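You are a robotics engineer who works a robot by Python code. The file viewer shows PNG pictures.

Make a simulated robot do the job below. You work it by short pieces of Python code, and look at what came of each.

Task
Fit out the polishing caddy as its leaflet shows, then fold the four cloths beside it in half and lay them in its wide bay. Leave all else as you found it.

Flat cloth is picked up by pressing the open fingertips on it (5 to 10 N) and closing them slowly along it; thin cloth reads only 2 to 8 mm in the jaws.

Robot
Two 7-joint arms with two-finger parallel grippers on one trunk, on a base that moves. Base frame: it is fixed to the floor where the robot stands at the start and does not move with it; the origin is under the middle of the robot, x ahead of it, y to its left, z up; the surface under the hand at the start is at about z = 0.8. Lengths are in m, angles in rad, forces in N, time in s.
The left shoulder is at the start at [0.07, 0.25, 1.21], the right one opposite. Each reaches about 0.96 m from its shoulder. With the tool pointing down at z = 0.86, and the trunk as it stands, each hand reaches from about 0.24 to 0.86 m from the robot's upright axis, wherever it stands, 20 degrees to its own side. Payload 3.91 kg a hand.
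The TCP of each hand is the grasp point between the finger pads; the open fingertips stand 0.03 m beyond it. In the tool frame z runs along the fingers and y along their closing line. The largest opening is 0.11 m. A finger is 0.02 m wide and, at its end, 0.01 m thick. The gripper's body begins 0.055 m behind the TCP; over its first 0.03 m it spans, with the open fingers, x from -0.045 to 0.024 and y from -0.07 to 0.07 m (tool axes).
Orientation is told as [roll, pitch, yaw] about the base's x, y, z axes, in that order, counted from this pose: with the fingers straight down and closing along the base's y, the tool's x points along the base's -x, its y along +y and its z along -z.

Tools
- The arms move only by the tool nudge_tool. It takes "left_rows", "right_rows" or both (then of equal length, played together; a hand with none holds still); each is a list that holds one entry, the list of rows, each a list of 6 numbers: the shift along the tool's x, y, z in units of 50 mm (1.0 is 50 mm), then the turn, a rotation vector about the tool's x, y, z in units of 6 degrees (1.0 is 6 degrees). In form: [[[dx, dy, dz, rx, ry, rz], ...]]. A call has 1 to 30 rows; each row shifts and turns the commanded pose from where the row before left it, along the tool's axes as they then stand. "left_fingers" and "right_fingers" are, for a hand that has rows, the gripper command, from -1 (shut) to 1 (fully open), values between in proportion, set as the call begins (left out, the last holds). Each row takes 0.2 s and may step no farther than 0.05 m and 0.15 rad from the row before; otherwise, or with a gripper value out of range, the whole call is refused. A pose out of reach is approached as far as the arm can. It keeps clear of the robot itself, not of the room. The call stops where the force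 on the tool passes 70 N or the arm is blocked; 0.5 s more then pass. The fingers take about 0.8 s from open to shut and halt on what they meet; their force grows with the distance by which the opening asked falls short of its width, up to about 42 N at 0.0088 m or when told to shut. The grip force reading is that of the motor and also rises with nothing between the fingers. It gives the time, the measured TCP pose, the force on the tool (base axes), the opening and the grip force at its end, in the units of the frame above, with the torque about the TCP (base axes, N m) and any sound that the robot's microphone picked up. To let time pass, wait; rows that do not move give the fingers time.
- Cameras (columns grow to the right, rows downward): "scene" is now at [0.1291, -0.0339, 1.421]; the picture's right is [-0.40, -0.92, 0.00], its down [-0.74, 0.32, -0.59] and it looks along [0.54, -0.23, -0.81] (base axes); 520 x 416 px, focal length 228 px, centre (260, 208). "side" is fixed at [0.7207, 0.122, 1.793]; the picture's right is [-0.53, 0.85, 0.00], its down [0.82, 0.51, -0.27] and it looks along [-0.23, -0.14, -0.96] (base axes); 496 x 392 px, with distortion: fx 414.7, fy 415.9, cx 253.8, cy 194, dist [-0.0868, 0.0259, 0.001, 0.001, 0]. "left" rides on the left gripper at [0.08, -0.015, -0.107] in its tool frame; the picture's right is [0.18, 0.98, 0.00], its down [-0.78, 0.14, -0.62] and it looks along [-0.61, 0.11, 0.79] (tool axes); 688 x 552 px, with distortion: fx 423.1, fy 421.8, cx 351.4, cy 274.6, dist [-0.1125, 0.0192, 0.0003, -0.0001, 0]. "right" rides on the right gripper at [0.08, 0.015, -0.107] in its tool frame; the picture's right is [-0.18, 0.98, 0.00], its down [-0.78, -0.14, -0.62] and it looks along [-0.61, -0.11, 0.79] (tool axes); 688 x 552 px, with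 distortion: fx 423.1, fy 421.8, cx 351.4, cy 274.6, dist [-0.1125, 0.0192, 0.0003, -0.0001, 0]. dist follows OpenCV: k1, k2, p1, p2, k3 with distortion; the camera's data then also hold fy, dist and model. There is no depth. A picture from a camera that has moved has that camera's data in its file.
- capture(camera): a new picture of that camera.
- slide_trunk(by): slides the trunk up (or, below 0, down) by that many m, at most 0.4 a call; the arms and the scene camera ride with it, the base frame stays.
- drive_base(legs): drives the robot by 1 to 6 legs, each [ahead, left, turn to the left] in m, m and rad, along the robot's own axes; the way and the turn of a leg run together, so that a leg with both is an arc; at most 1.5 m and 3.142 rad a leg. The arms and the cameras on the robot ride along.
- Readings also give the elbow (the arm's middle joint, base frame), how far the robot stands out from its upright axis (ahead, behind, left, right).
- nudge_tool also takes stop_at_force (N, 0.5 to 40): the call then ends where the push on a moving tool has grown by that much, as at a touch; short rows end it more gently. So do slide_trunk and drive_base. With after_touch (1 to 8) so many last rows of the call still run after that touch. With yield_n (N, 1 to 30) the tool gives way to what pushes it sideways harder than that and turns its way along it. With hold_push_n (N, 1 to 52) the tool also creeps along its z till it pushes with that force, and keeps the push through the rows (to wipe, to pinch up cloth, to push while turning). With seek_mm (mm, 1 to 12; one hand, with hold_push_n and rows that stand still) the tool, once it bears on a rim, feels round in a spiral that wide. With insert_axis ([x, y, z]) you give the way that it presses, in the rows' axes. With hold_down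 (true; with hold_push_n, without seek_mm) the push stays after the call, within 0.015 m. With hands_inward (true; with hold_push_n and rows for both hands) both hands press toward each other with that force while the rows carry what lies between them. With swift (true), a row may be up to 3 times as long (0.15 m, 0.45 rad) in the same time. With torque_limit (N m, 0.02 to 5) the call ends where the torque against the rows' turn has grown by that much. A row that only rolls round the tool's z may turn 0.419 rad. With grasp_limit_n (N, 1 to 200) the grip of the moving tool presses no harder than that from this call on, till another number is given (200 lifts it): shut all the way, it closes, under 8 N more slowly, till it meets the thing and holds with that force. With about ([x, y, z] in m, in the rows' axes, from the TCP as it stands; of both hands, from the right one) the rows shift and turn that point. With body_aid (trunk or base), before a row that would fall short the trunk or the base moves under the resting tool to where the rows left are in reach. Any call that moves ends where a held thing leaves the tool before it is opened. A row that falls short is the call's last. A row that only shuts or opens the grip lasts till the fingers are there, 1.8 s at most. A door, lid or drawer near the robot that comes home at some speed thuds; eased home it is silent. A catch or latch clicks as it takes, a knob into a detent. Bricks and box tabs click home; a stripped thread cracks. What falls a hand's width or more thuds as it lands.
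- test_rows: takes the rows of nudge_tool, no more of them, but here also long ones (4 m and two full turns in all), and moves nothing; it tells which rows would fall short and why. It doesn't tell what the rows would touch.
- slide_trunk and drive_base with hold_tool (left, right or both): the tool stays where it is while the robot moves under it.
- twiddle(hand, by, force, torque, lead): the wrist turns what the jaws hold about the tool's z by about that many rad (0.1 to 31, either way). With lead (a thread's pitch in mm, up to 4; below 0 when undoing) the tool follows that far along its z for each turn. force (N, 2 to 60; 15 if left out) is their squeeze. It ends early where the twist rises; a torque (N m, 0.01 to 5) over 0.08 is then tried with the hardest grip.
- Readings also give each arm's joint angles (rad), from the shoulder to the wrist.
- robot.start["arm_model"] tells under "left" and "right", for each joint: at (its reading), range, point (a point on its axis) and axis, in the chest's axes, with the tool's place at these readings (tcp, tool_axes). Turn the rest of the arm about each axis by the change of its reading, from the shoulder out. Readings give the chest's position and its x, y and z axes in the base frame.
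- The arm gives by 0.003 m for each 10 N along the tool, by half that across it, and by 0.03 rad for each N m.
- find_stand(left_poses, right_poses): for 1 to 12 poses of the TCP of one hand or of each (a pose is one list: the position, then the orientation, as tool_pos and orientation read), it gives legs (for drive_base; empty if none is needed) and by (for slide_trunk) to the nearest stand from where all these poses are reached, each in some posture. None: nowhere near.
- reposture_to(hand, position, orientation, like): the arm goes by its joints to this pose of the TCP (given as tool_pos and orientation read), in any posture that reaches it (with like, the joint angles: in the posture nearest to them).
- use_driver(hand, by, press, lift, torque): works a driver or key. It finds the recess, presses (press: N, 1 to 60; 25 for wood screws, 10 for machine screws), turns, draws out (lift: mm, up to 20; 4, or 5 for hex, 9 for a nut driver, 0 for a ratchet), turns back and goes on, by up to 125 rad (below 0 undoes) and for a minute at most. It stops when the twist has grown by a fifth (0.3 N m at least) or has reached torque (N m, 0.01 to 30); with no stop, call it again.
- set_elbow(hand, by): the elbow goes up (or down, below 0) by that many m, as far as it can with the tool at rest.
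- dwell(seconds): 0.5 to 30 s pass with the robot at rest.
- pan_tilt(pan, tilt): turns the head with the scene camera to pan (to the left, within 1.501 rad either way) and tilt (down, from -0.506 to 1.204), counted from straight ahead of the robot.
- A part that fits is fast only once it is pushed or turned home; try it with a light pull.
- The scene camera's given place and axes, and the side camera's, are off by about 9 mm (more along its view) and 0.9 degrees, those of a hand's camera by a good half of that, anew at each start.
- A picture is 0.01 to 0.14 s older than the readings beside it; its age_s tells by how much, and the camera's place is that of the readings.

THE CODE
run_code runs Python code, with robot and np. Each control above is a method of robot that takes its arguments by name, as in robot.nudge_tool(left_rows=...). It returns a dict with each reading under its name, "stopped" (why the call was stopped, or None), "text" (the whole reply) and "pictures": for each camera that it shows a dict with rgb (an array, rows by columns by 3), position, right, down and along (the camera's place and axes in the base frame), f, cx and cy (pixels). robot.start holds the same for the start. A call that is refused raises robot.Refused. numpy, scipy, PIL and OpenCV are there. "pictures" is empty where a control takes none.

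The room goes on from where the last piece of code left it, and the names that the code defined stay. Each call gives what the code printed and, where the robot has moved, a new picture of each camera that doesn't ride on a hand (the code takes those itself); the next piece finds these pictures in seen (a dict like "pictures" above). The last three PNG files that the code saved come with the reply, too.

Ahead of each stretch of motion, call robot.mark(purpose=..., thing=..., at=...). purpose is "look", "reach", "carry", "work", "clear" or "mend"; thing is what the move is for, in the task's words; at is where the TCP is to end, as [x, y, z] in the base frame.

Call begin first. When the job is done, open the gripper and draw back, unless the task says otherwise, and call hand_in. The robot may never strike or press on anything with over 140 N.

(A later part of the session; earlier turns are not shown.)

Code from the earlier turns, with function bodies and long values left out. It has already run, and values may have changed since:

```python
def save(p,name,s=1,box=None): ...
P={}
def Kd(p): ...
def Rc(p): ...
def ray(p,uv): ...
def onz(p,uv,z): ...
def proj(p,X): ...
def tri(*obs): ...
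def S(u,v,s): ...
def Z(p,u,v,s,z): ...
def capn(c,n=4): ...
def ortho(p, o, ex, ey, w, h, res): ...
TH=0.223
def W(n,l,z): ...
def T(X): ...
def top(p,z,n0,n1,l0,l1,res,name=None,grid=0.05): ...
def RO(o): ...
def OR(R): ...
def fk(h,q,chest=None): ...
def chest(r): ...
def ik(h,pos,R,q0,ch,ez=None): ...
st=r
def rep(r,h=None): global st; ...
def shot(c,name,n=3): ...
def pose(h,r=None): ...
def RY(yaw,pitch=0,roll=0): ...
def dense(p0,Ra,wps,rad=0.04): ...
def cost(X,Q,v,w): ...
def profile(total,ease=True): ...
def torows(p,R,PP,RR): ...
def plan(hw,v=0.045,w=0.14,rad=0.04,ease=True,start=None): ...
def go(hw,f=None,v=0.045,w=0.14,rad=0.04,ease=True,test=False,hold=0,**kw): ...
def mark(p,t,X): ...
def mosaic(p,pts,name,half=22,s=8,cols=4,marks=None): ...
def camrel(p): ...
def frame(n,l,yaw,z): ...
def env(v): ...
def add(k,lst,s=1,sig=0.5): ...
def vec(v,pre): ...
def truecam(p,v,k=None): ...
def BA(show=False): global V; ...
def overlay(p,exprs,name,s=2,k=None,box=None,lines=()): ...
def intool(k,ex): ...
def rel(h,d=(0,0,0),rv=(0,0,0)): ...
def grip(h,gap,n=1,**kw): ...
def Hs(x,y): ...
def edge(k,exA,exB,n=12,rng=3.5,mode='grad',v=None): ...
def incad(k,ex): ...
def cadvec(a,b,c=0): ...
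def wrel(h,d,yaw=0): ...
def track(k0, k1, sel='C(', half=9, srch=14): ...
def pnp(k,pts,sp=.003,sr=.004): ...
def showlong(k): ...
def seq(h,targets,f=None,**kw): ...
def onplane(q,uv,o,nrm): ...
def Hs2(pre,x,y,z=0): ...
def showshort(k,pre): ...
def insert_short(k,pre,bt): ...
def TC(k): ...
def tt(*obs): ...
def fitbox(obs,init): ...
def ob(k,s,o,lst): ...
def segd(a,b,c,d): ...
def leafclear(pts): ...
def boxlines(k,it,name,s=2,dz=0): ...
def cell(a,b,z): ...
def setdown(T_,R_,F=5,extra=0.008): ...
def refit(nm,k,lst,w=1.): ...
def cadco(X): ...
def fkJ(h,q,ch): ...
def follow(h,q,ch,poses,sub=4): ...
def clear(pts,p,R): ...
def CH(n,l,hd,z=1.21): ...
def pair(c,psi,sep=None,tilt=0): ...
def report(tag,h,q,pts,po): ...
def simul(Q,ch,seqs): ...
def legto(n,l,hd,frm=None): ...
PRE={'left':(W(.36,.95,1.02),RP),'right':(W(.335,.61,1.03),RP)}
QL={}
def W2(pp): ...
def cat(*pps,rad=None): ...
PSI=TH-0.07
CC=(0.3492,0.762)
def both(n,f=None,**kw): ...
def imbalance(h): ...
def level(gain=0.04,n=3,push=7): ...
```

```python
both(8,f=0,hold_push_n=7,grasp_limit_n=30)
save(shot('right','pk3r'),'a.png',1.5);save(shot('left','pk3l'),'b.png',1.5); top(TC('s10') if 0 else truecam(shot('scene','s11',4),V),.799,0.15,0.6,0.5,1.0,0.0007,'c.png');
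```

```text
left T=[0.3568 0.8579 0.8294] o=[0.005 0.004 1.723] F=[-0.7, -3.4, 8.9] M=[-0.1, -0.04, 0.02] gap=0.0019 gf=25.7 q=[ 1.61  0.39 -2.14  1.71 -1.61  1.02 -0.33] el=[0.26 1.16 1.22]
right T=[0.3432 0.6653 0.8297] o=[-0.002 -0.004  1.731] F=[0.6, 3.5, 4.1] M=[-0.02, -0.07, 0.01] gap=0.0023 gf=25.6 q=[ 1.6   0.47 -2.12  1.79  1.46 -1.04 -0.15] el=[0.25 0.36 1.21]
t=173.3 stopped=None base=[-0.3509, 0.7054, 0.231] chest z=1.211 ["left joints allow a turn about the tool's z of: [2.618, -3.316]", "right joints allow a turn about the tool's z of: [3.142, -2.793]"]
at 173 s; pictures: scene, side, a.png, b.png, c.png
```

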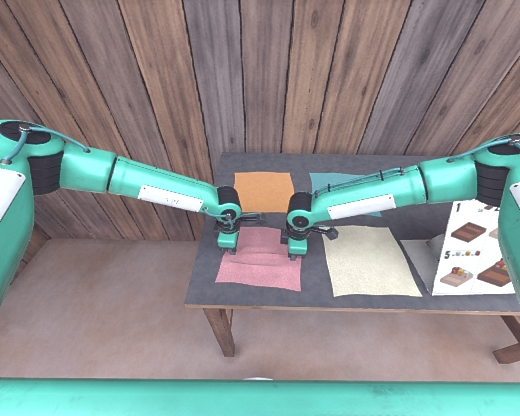

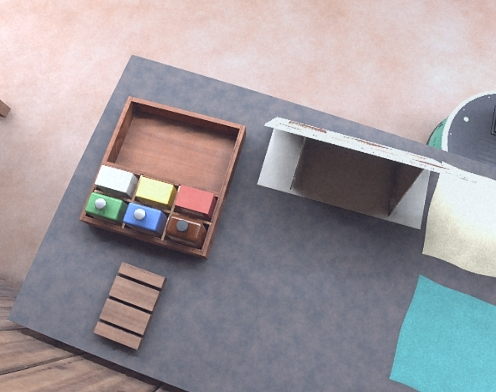

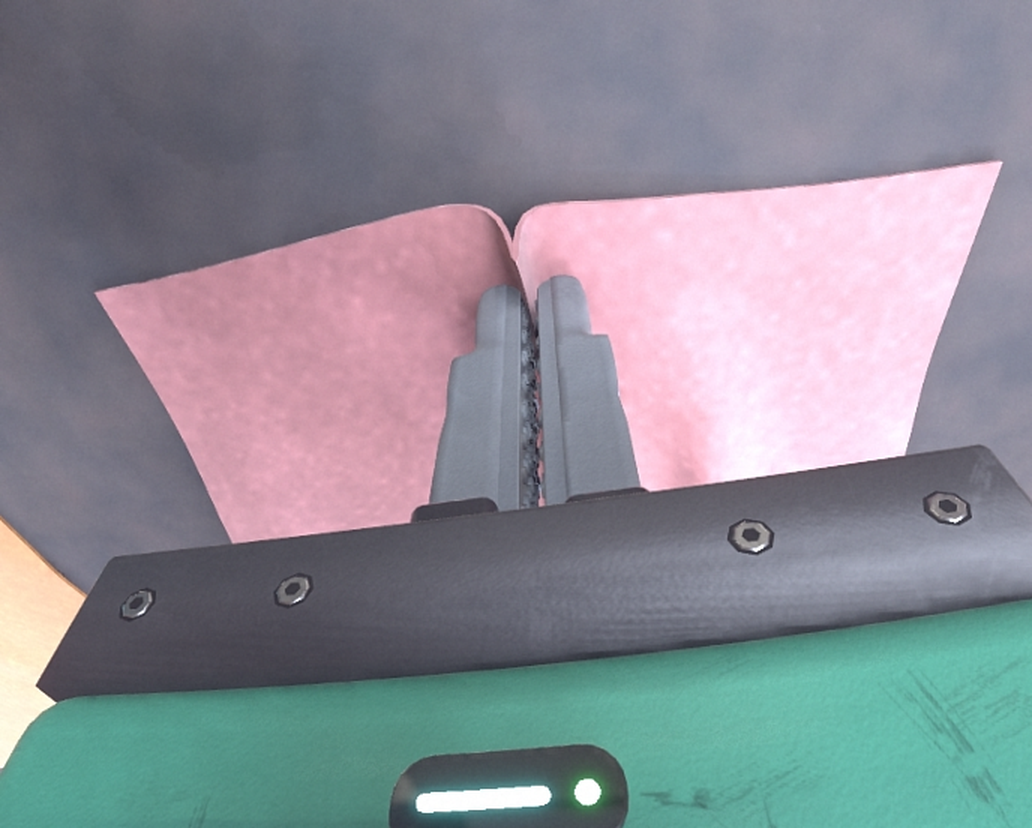

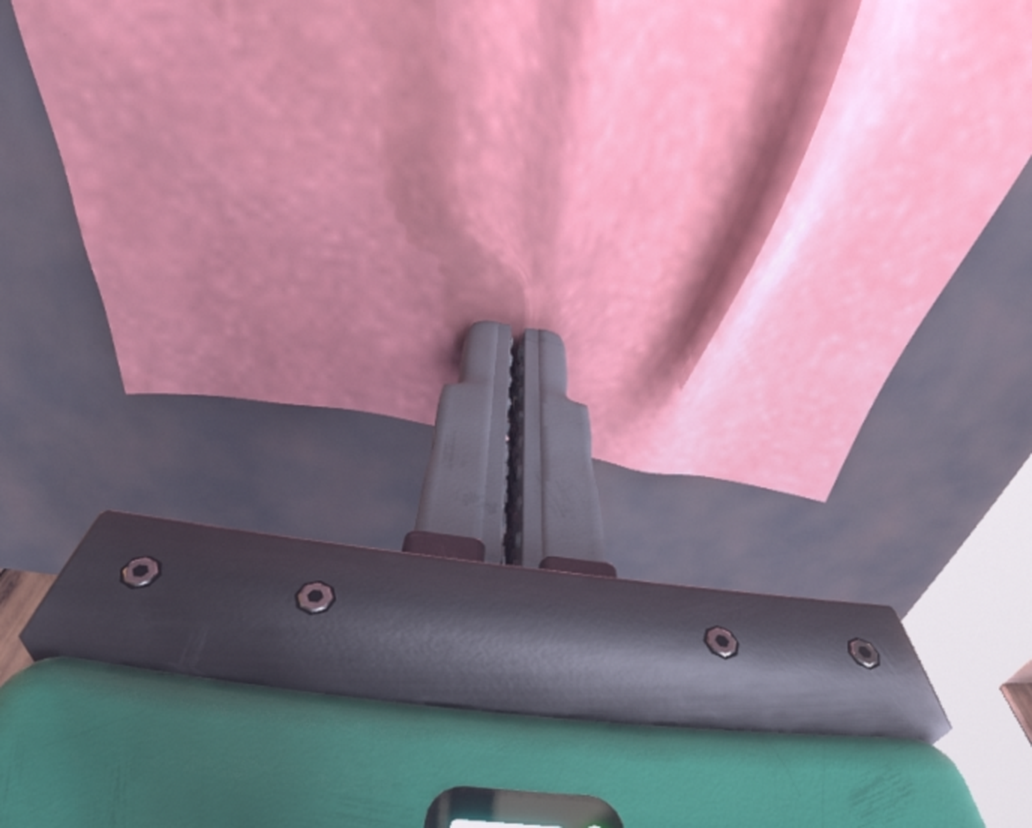

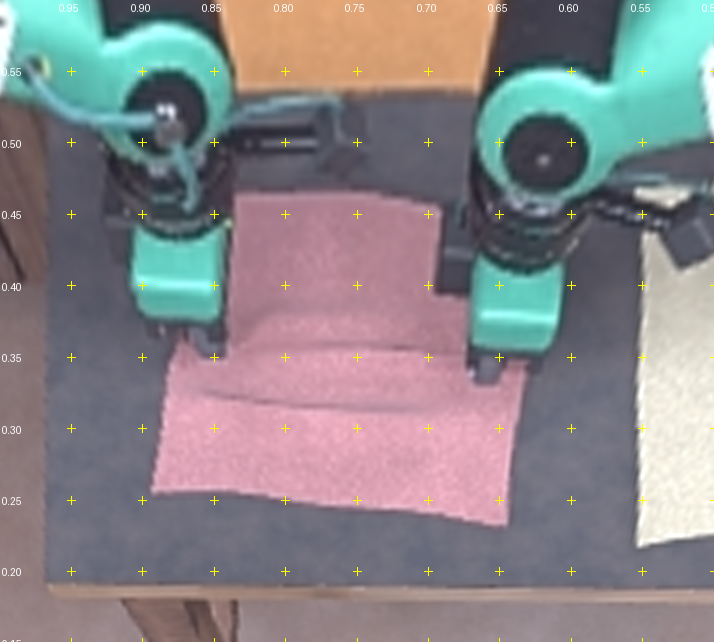

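```python
SEP2=0.190
mark('work','the pink cloth',pair(W(*CC,1.0),PSI,SEP2)['right'][0])
go(cat(pair(W(*CC,.86),PSI,SEP2),pair(W(*CC,1.0),PSI,SEP2)),v=0.018)
save(shot('right','pk4r'),'a.png',1.5);save(shot('left','pk4l'),'b.png',1.5); save(shot('scene','s12',4),'c.png',7,(180,160,340,310))
```

```text
left T=[0.3558 0.8572 0.9964] o=[ 0.004 -0.003  1.723] F=[0.3, -1.9, -0.3] M=[-0.09, -0.01, -0.02] gap=0.0019 gf=25.7 q=[ 1.86  0.46 -1.99  1.84 -1.39  1.24 -0.36] el=[0.23 1.19 1.31]
right T=[0.3429 0.6672 0.9973] o=[0.007 0.002 1.723] F=[-0.2, 2.2, 0.2] M=[0.02, 0.03, -0.01] gap=0.0023 gf=26.1 q=[ 1.85  0.54 -1.98  1.91  1.72 -1.25 -0.19] el=[0.23 0.33 1.3 ]
t=176.0 stopped=None base=[-0.3509, 0.7054, 0.231] chest z=1.212 ["left joints allow a turn about the tool's z of: [2.618, -3.665]", "right joints allow a turn about the tool's z of: [3.491, -2.793]"]
at 178 s; pictures: scene, side, a.png, b.png, c.png
```

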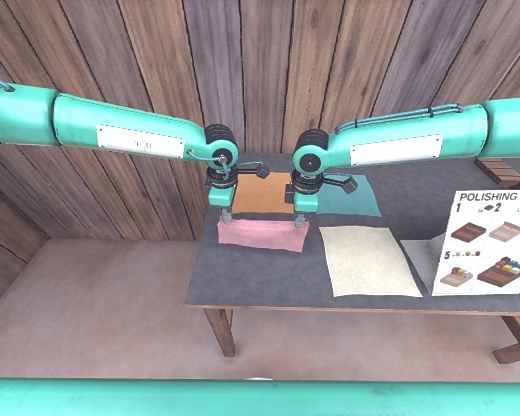

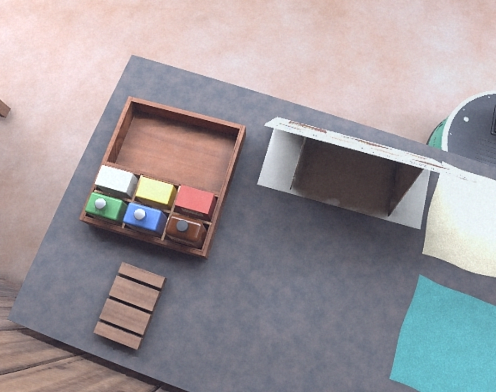

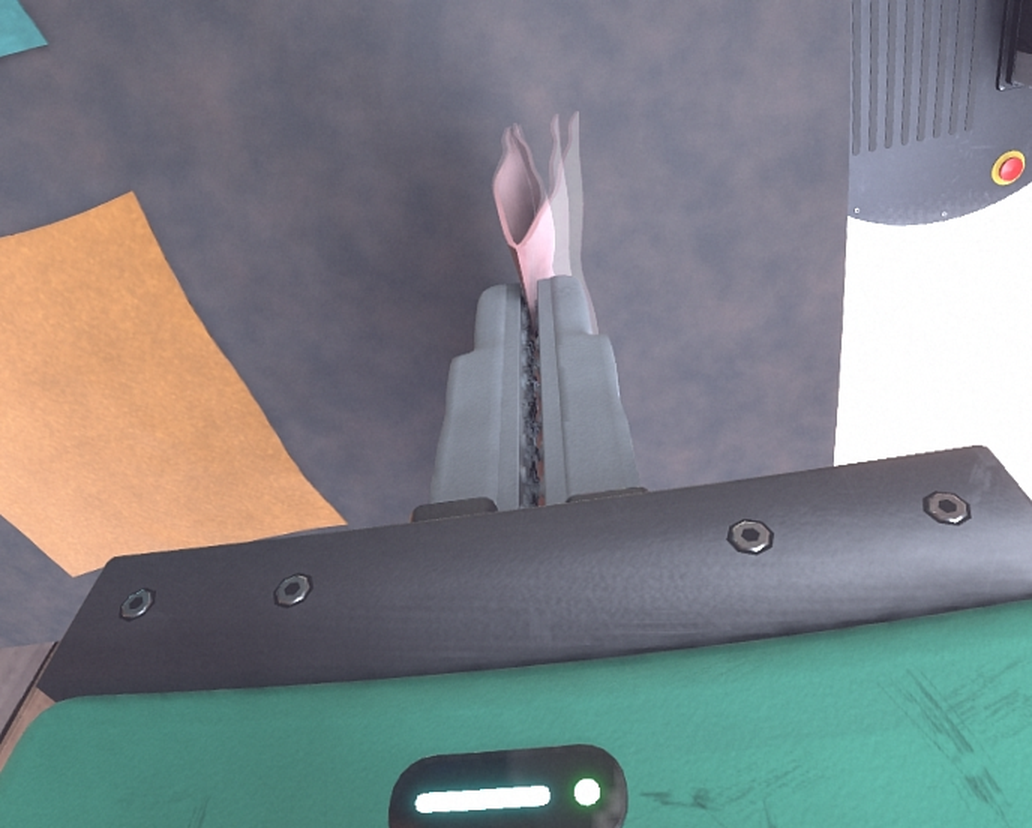

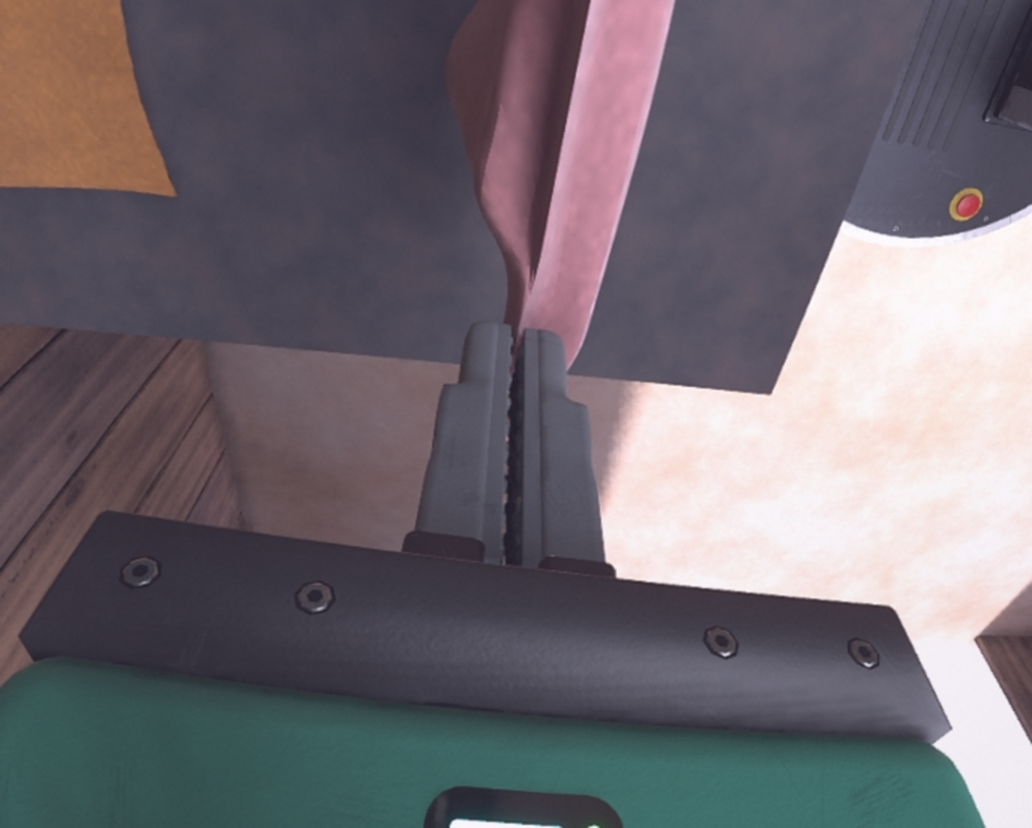

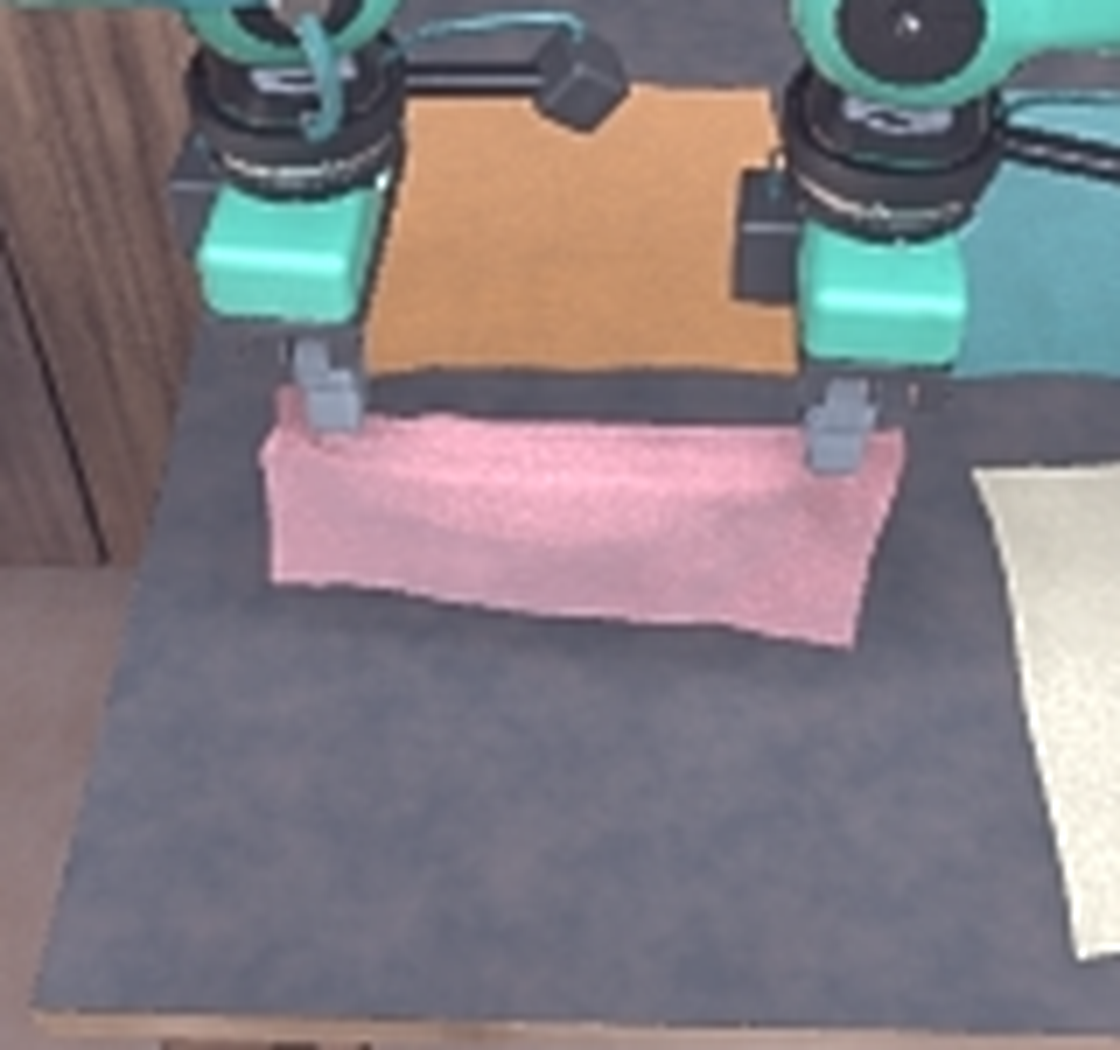

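```python
q=truecam(P['s12'],V); nrm=np.array([np.cos(PSI),np.sin(PSI),0])
for uv in[(272,582),(560,612),(853,648),(903,430),(277,388)]:
    print(T(onplane(q,np.array(S(*uv,7))+[180,160],W(*CC,1),nrm)))
BAY=(-0.14,-0.52,V['cyaw']+0.15); CY=V['cyaw']; ZF=V['zt']-V['H']
def robrel(base,ahead,left,z):
    x,y,h=base; return np.array([x+ahead*np.cos(h)-left*np.sin(h),y+ahead*np.sin(h)+left*np.cos(h),z])
def carry(sep,base=None,z=1.11): 
    base=base or st['robot x, y, heading']; return pair(robrel(base,0.71,0.045,z),base[2]-0.15,sep)
def tippair(a,b,ztip,sep,tilt=0):
    pp=pair(cell(a,b,ztip),CY,sep,tilt); return {h:(p-R[:,2]*0.03,R) for h,(p,R) in pp.items()}
Qc={h:np.array(st[h+'_joint angles']) for h in('left','right')}
Q1=simul(Qc,chest(st),[('carry',carry(.188))])
for t in(.3,.45,.6,.75,.9):
    chh=CH(-.186+.046*t-.03*4*t*(1-t),.766-1.286*t,.231+.19*t); print(t,[clear(fkJ(h,Q1[h],chh)[2],*fkJ(h,Q1[h],chh)[:2]).round(3) for h in Q1],T(fkJ('right',Q1['right'],chh)[0]))
Q2=simul(Q1,CH(*BAY),[('above',tippair(-.10,0,.98,.188)),('touch',tippair(-.10,0,.912,.188)),('mid',tippair(-.16,0,.868,.188,-.07)),('end',tippair(-.207,0,.815,.188,-.14))])
print(T(tippair(-.207,0,.815,.188,-.14)['left'][1][:,2]))
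```

```text
[0.3582 0.8903 0.8515]
[0.3493 0.7637 0.8443]
[0.3403 0.635  0.8328]
[0.3404 0.6364 0.9804]
[0.3569 0.8715 0.9811]
carry        left  q=[ 1.87  0.34 -1.9   1.13 -1.22  1.5  -0.99] el=[0.25 1.14 1.32] clear=[0.814 0.634 0.56 ]
carry        right q=[ 1.87  0.25 -1.86  1.19  1.92 -1.49 -0.53] el=[0.26 0.45 1.32] clear=[0.26  0.275 0.382]
0.3 [array([0.504, 0.334, 0.252]), array([0.22 , 0.194, 0.129])] [0.4964 0.3719 1.1111]
0.45 [array([0.371, 0.233, 0.141]), array([0.219, 0.194, 0.108])] [0.4987 0.1987 1.1111]
0.6 [array([0.271, 0.191, 0.115]), array([0.248, 0.194, 0.108])] [0.5059 0.0256 1.1111]
0.75 [array([0.247, 0.191, 0.114]), array([0.356, 0.209, 0.111])] [ 0.518  -0.1476  1.1111]
0.9 [array([0.248, 0.191, 0.117]), array([0.501, 0.279, 0.187])] [ 0.5348 -0.3208  1.1111]
above        left  q=[ 1.8   0.45 -1.96  1.44 -1.32  1.32 -0.81] el=[ 0.2  -0.03  1.29] clear=[0.231 0.119 0.082]
above        right q=[ 1.79  0.32 -1.93  1.46  1.82 -1.31 -0.35] el=[ 0.36 -0.78  1.29] clear=[0.618 0.3   0.27 ]
touch        left  q=[ 1.71  0.43 -2.    1.42 -1.38  1.23 -0.8 ] el=[ 0.21 -0.04  1.25] clear=[0.201 0.067 0.083]
touch        right q=[ 1.7   0.3  -1.98  1.44  1.76 -1.22 -0.34] el=[ 0.37 -0.77  1.25] clear=[0.602 0.28  0.27 ]
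mid          left  q=[ 1.7   0.53 -2.08  1.68 -1.56  1.08 -0.59] el=[ 0.18 -0.01  1.25] clear=[0.211 0.05  0.082]
mid          right q=[ 1.69  0.31 -2.06  1.66  1.58 -1.11 -0.09] el=[ 0.37 -0.78  1.25] clear=[0.605 0.265 0.27 ]
end          left  q=[ 1.65  0.57 -2.16  1.83 -1.81  0.97 -0.37] el=[0.18 0.   1.23] clear=[0.205 0.06  0.082]
end          right q=[ 1.64  0.27 -2.14  1.78  1.36 -1.03  0.17] el=[ 0.37 -0.76  1.23] clear=[0.587 0.267 0.27 ]
[ 0.1394  0.0066 -0.9902]
at 178 s; pictures: none, as the robot has not moved
```

```python
SEP2=0.188
mark('carry','the pink cloth',tippair(-.212,0,.815,SEP2)['right'][0])
go(W2(carry(SEP2)),v=0.035)
lg=legto(*BAY); print(lg)
rep(robot.drive_base(legs=[lg])); print(T(np.r_[st['robot x, y, heading'][:2],0]))
p=shot('right','pk5r',1); overlay(p,['C(-Do,-Wi)','C(-Dw,-Wi)','C(-Do,Wi)','C(-Dw,Wi)','C(Do,-Wo)'],'a.png',s=2); save(shot('scene','s13',1),'c.png',3)
```

```text
left T=[0.5371 0.9106 1.1106] o=[-0.002  0.     1.656] F=[-0.1, -0.5, 0.0] M=[-0.05, -0.04, -0.01] gap=0.0019 gf=25.6 q=[ 1.88  0.35 -1.89  1.16 -1.23  1.5  -0.97] el=[0.24 1.14 1.32]
right T=[0.5098 0.7238 1.1098] o=[-0.002  0.     1.651] F=[-0.3, 0.7, -0.4] M=[0.01, -0.03, 0.01] gap=0.0023 gf=25.8 q=[ 1.88  0.25 -1.86  1.21  1.92 -1.49 -0.52] el=[0.26 0.44 1.33]
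t=180.0 stopped=None base=[-0.3509, 0.7054, 0.231] chest z=1.212 ["left joints allow a turn about the tool's z of: [1.92, -4.189]", "right joints allow a turn about the tool's z of: [3.84, -2.443]"]
[-0.08612479471626742, -1.2854150846797623, 0.18966037149519163]
left T=[ 0.5467 -0.258   1.1104] o=[-0.002  0.     1.836] F=[0.6, -0.8, -0.1] M=[-0.02, 0.04, -0.03] gap=0.0019 gf=25.4 q=[ 1.88  0.36 -1.89  1.16 -1.23  1.5  -0.97] el=[ 0.22 -0.08  1.32]
right T=[ 0.5535 -0.4472  1.1096] o=[-0.003  0.     1.829] F=[-0.4, 1.1, 0.1] M=[-0.04, -0.02, -0.02] gap=0.0023 gf=26.1 q=[ 1.88  0.25 -1.86  1.21  1.92 -1.49 -0.51] el=[ 0.36 -0.77  1.33]
t=186.9 stopped=None base=[-0.0164, -0.5436, 0.415] chest z=1.212 []
[-0.1362 -0.5265  0.    ]
at 187 s; pictures: scene, side, a.png, c.png
```

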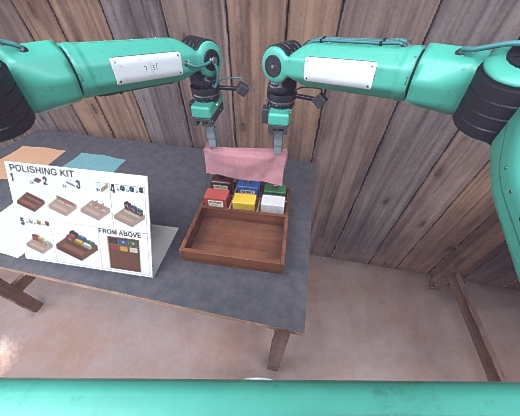

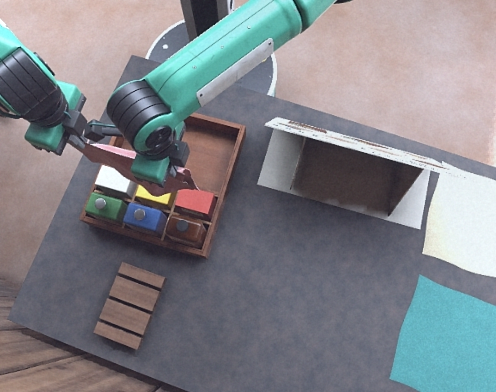

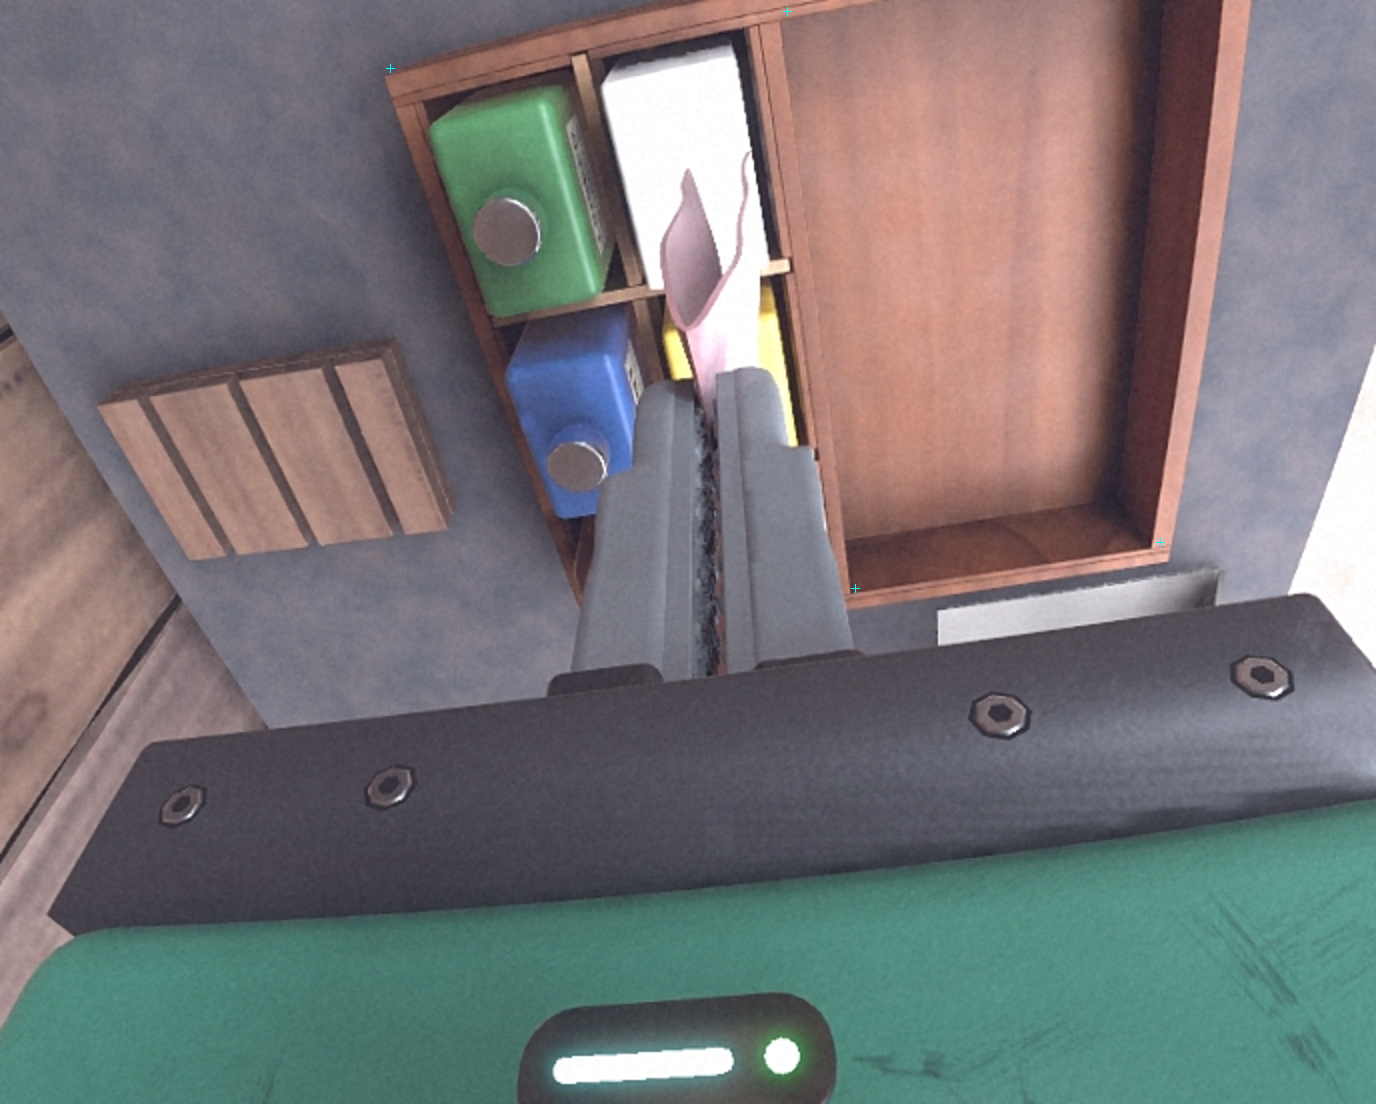

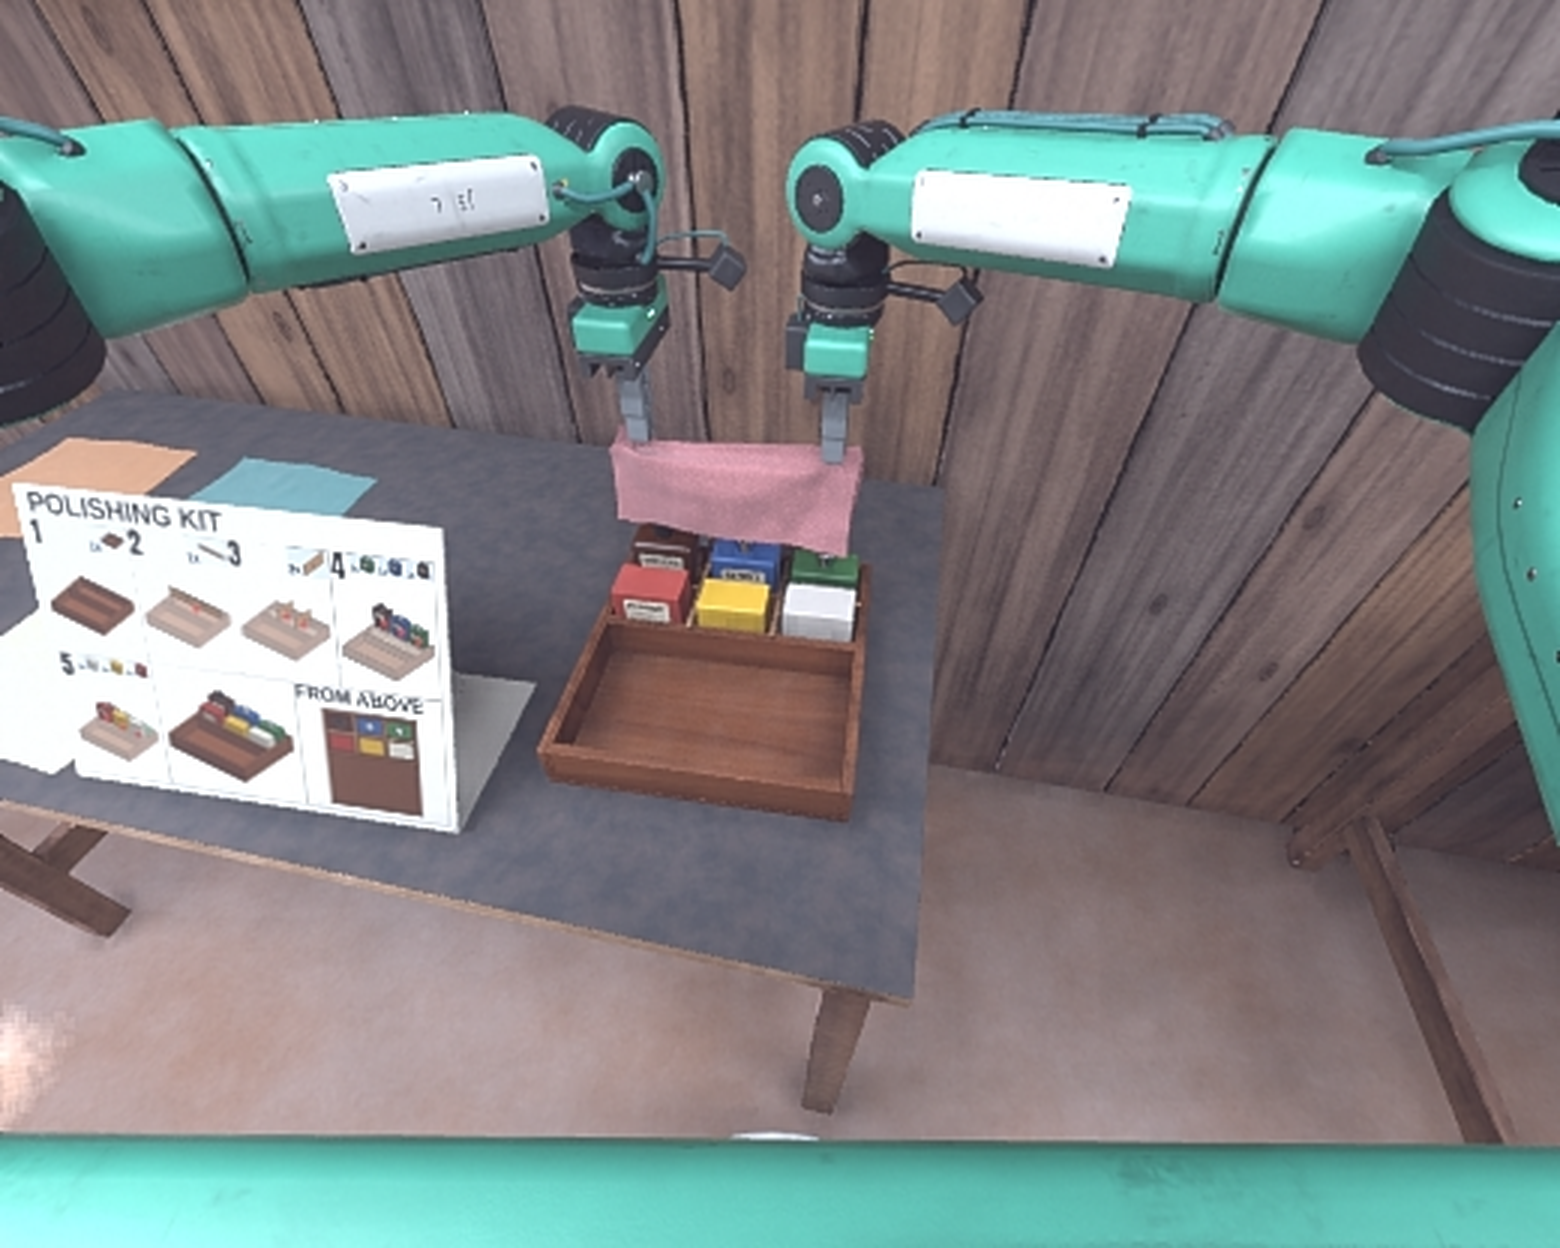

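```python
OFF=np.array([.003,.003])
def tp_(a,b,h,tilt=0,sep=None): return tippair(a+OFF[0],b+OFF[1],ZF+h,sep or SEP2,tilt)
go(cat(tp_(-.108,0,.215),tp_(-.104,0,.135)),v=0.022)
p=shot('right','pk6r',1); overlay(p,['C(-Do,-Wi)','C(-Dw,-Wi)','C(-Do,Wi)','C(-Dw,Wi)','C(-Do,-Wi,-H)','C(-Dw,-Wi,-H)'],'a.png',s=2)
save(shot('left','pk6l',1),'b.png',1.5); save(shot('scene','s14',1),'c.png',7,(160,150,320,290))
```

```text
left T=[ 0.48   -0.253   0.9715] o=[-0.003  0.     1.843] F=[-0.1, -0.3, 0.4] M=[-0.06, -0.05, -0.03] gap=0.0019 gf=25.8 q=[ 1.76  0.49 -1.99  1.48 -1.37  1.26 -0.78] el=[ 0.2  -0.03  1.27]
right T=[ 0.4885 -0.4405  0.972 ] o=[-0.003  0.     1.84 ] F=[0.1, 0.8, 0.5] M=[-0.01, 0.04, -0.03] gap=0.0023 gf=26.2 q=[ 1.75  0.28 -1.96  1.47  1.78 -1.26 -0.3 ] el=[ 0.37 -0.78  1.27]
t=189.8 stopped=None base=[-0.0164, -0.5436, 0.415] chest z=1.212 ["left joints allow a turn about the tool's z of: [2.094, -4.014]", "right joints allow a turn about the tool's z of: [3.491, -2.618]"]
at 190 s; pictures: scene, side, a.png, b.png, c.png
```

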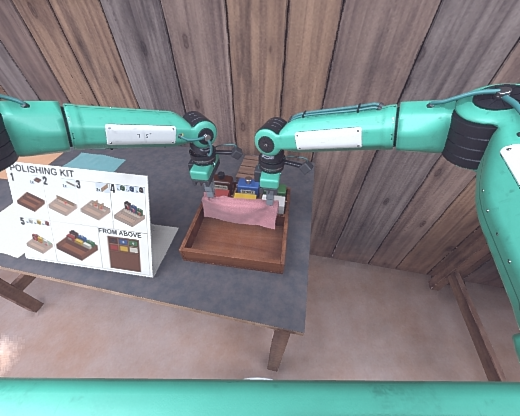

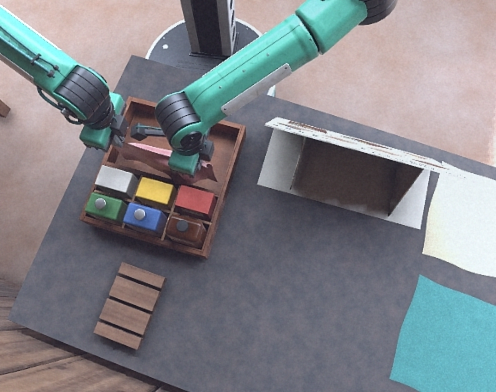

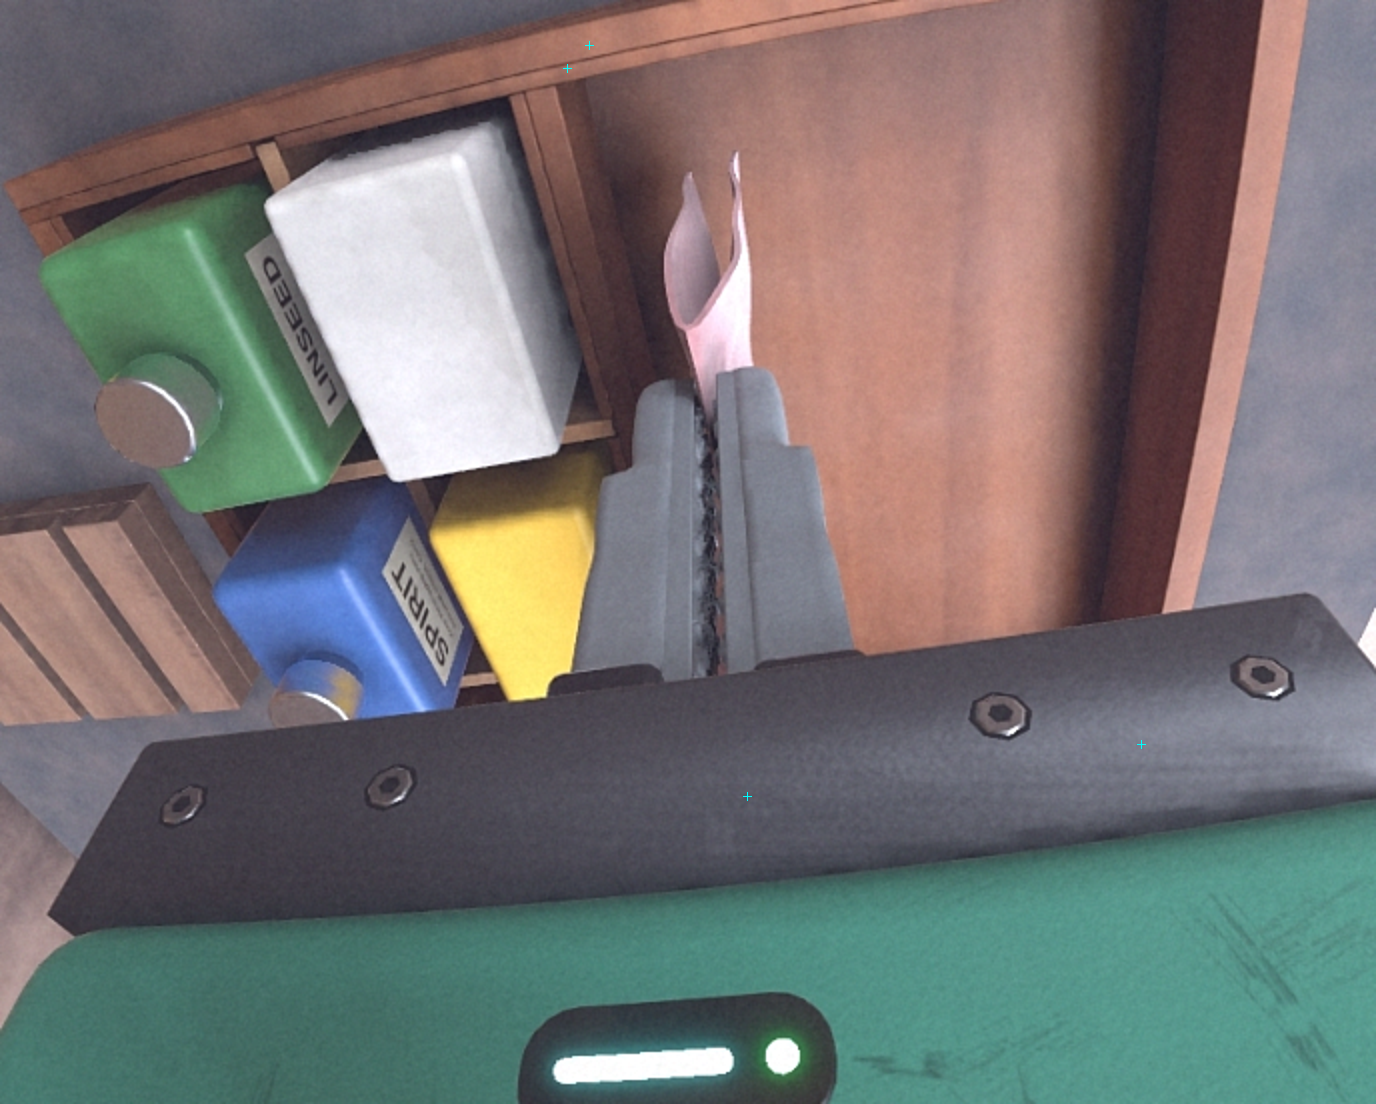

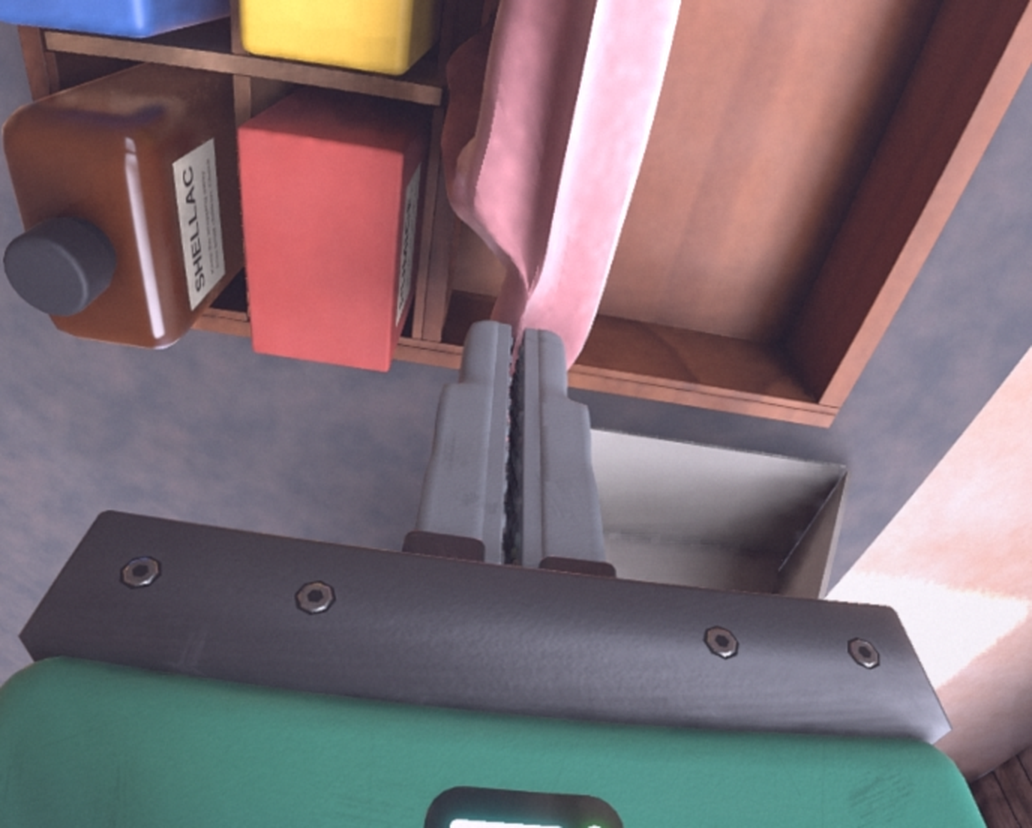

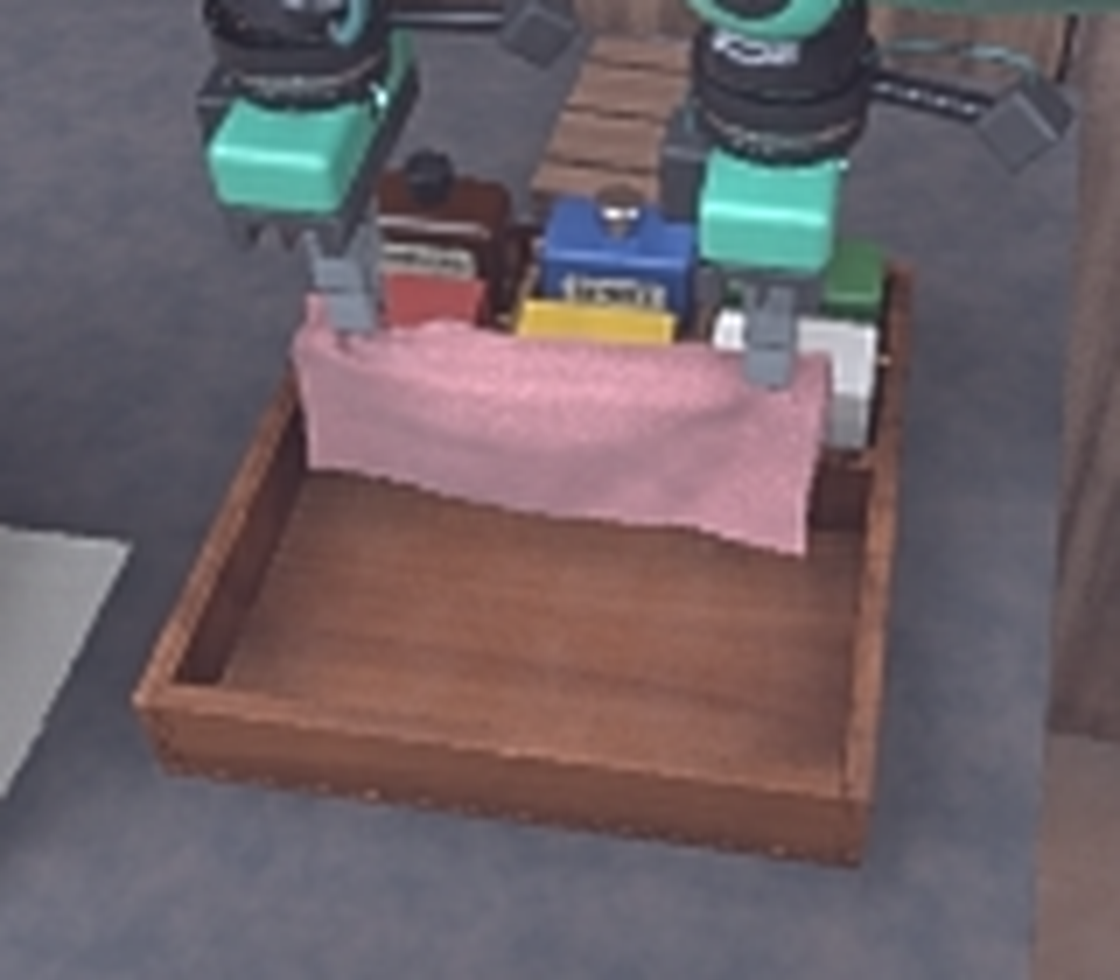

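```python
go(cat(tp_(-.118,0,.110),tp_(-.155,0,.082,-.05),tp_(-.195,0,.042,-.1),tp_(-.214,0,.009,-.14)),v=0.012,rad=0.03)
save(shot('right','pk7r',1),'a.png',1.5);save(shot('left','pk7l',1),'b.png',1.5); save(shot('side','d9',2),'c.png',7,(85,80,260,235))
```

```text
left T=[ 0.3656 -0.258   0.8459] o=[-0.138  0.003  1.836] F=[0.3, -1.0, 0.9] M=[-0.08, -0.01, -0.03] gap=0.0019 gf=25.8 q=[ 1.65  0.62 -2.16  1.88 -1.83  0.98 -0.37] el=[0.17 0.01 1.23]
right T=[ 0.3748 -0.4466  0.8458] o=[-0.137 -0.002  1.843] F=[-0.3, 1.6, 0.5] M=[-0.03, 0.0, -0.01] gap=0.0023 gf=25.7 q=[ 1.65  0.24 -2.14  1.79  1.36 -1.04  0.2 ] el=[ 0.38 -0.76  1.23]
t=194.3 stopped=None base=[-0.0164, -0.5436, 0.415] chest z=1.210 ["left joints allow a turn about the tool's z of: [2.618, -3.491]", "right joints allow a turn about the tool's z of: [2.967, -3.142]"]
at 194 s; pictures: scene, side, a.png, b.png, c.png
```

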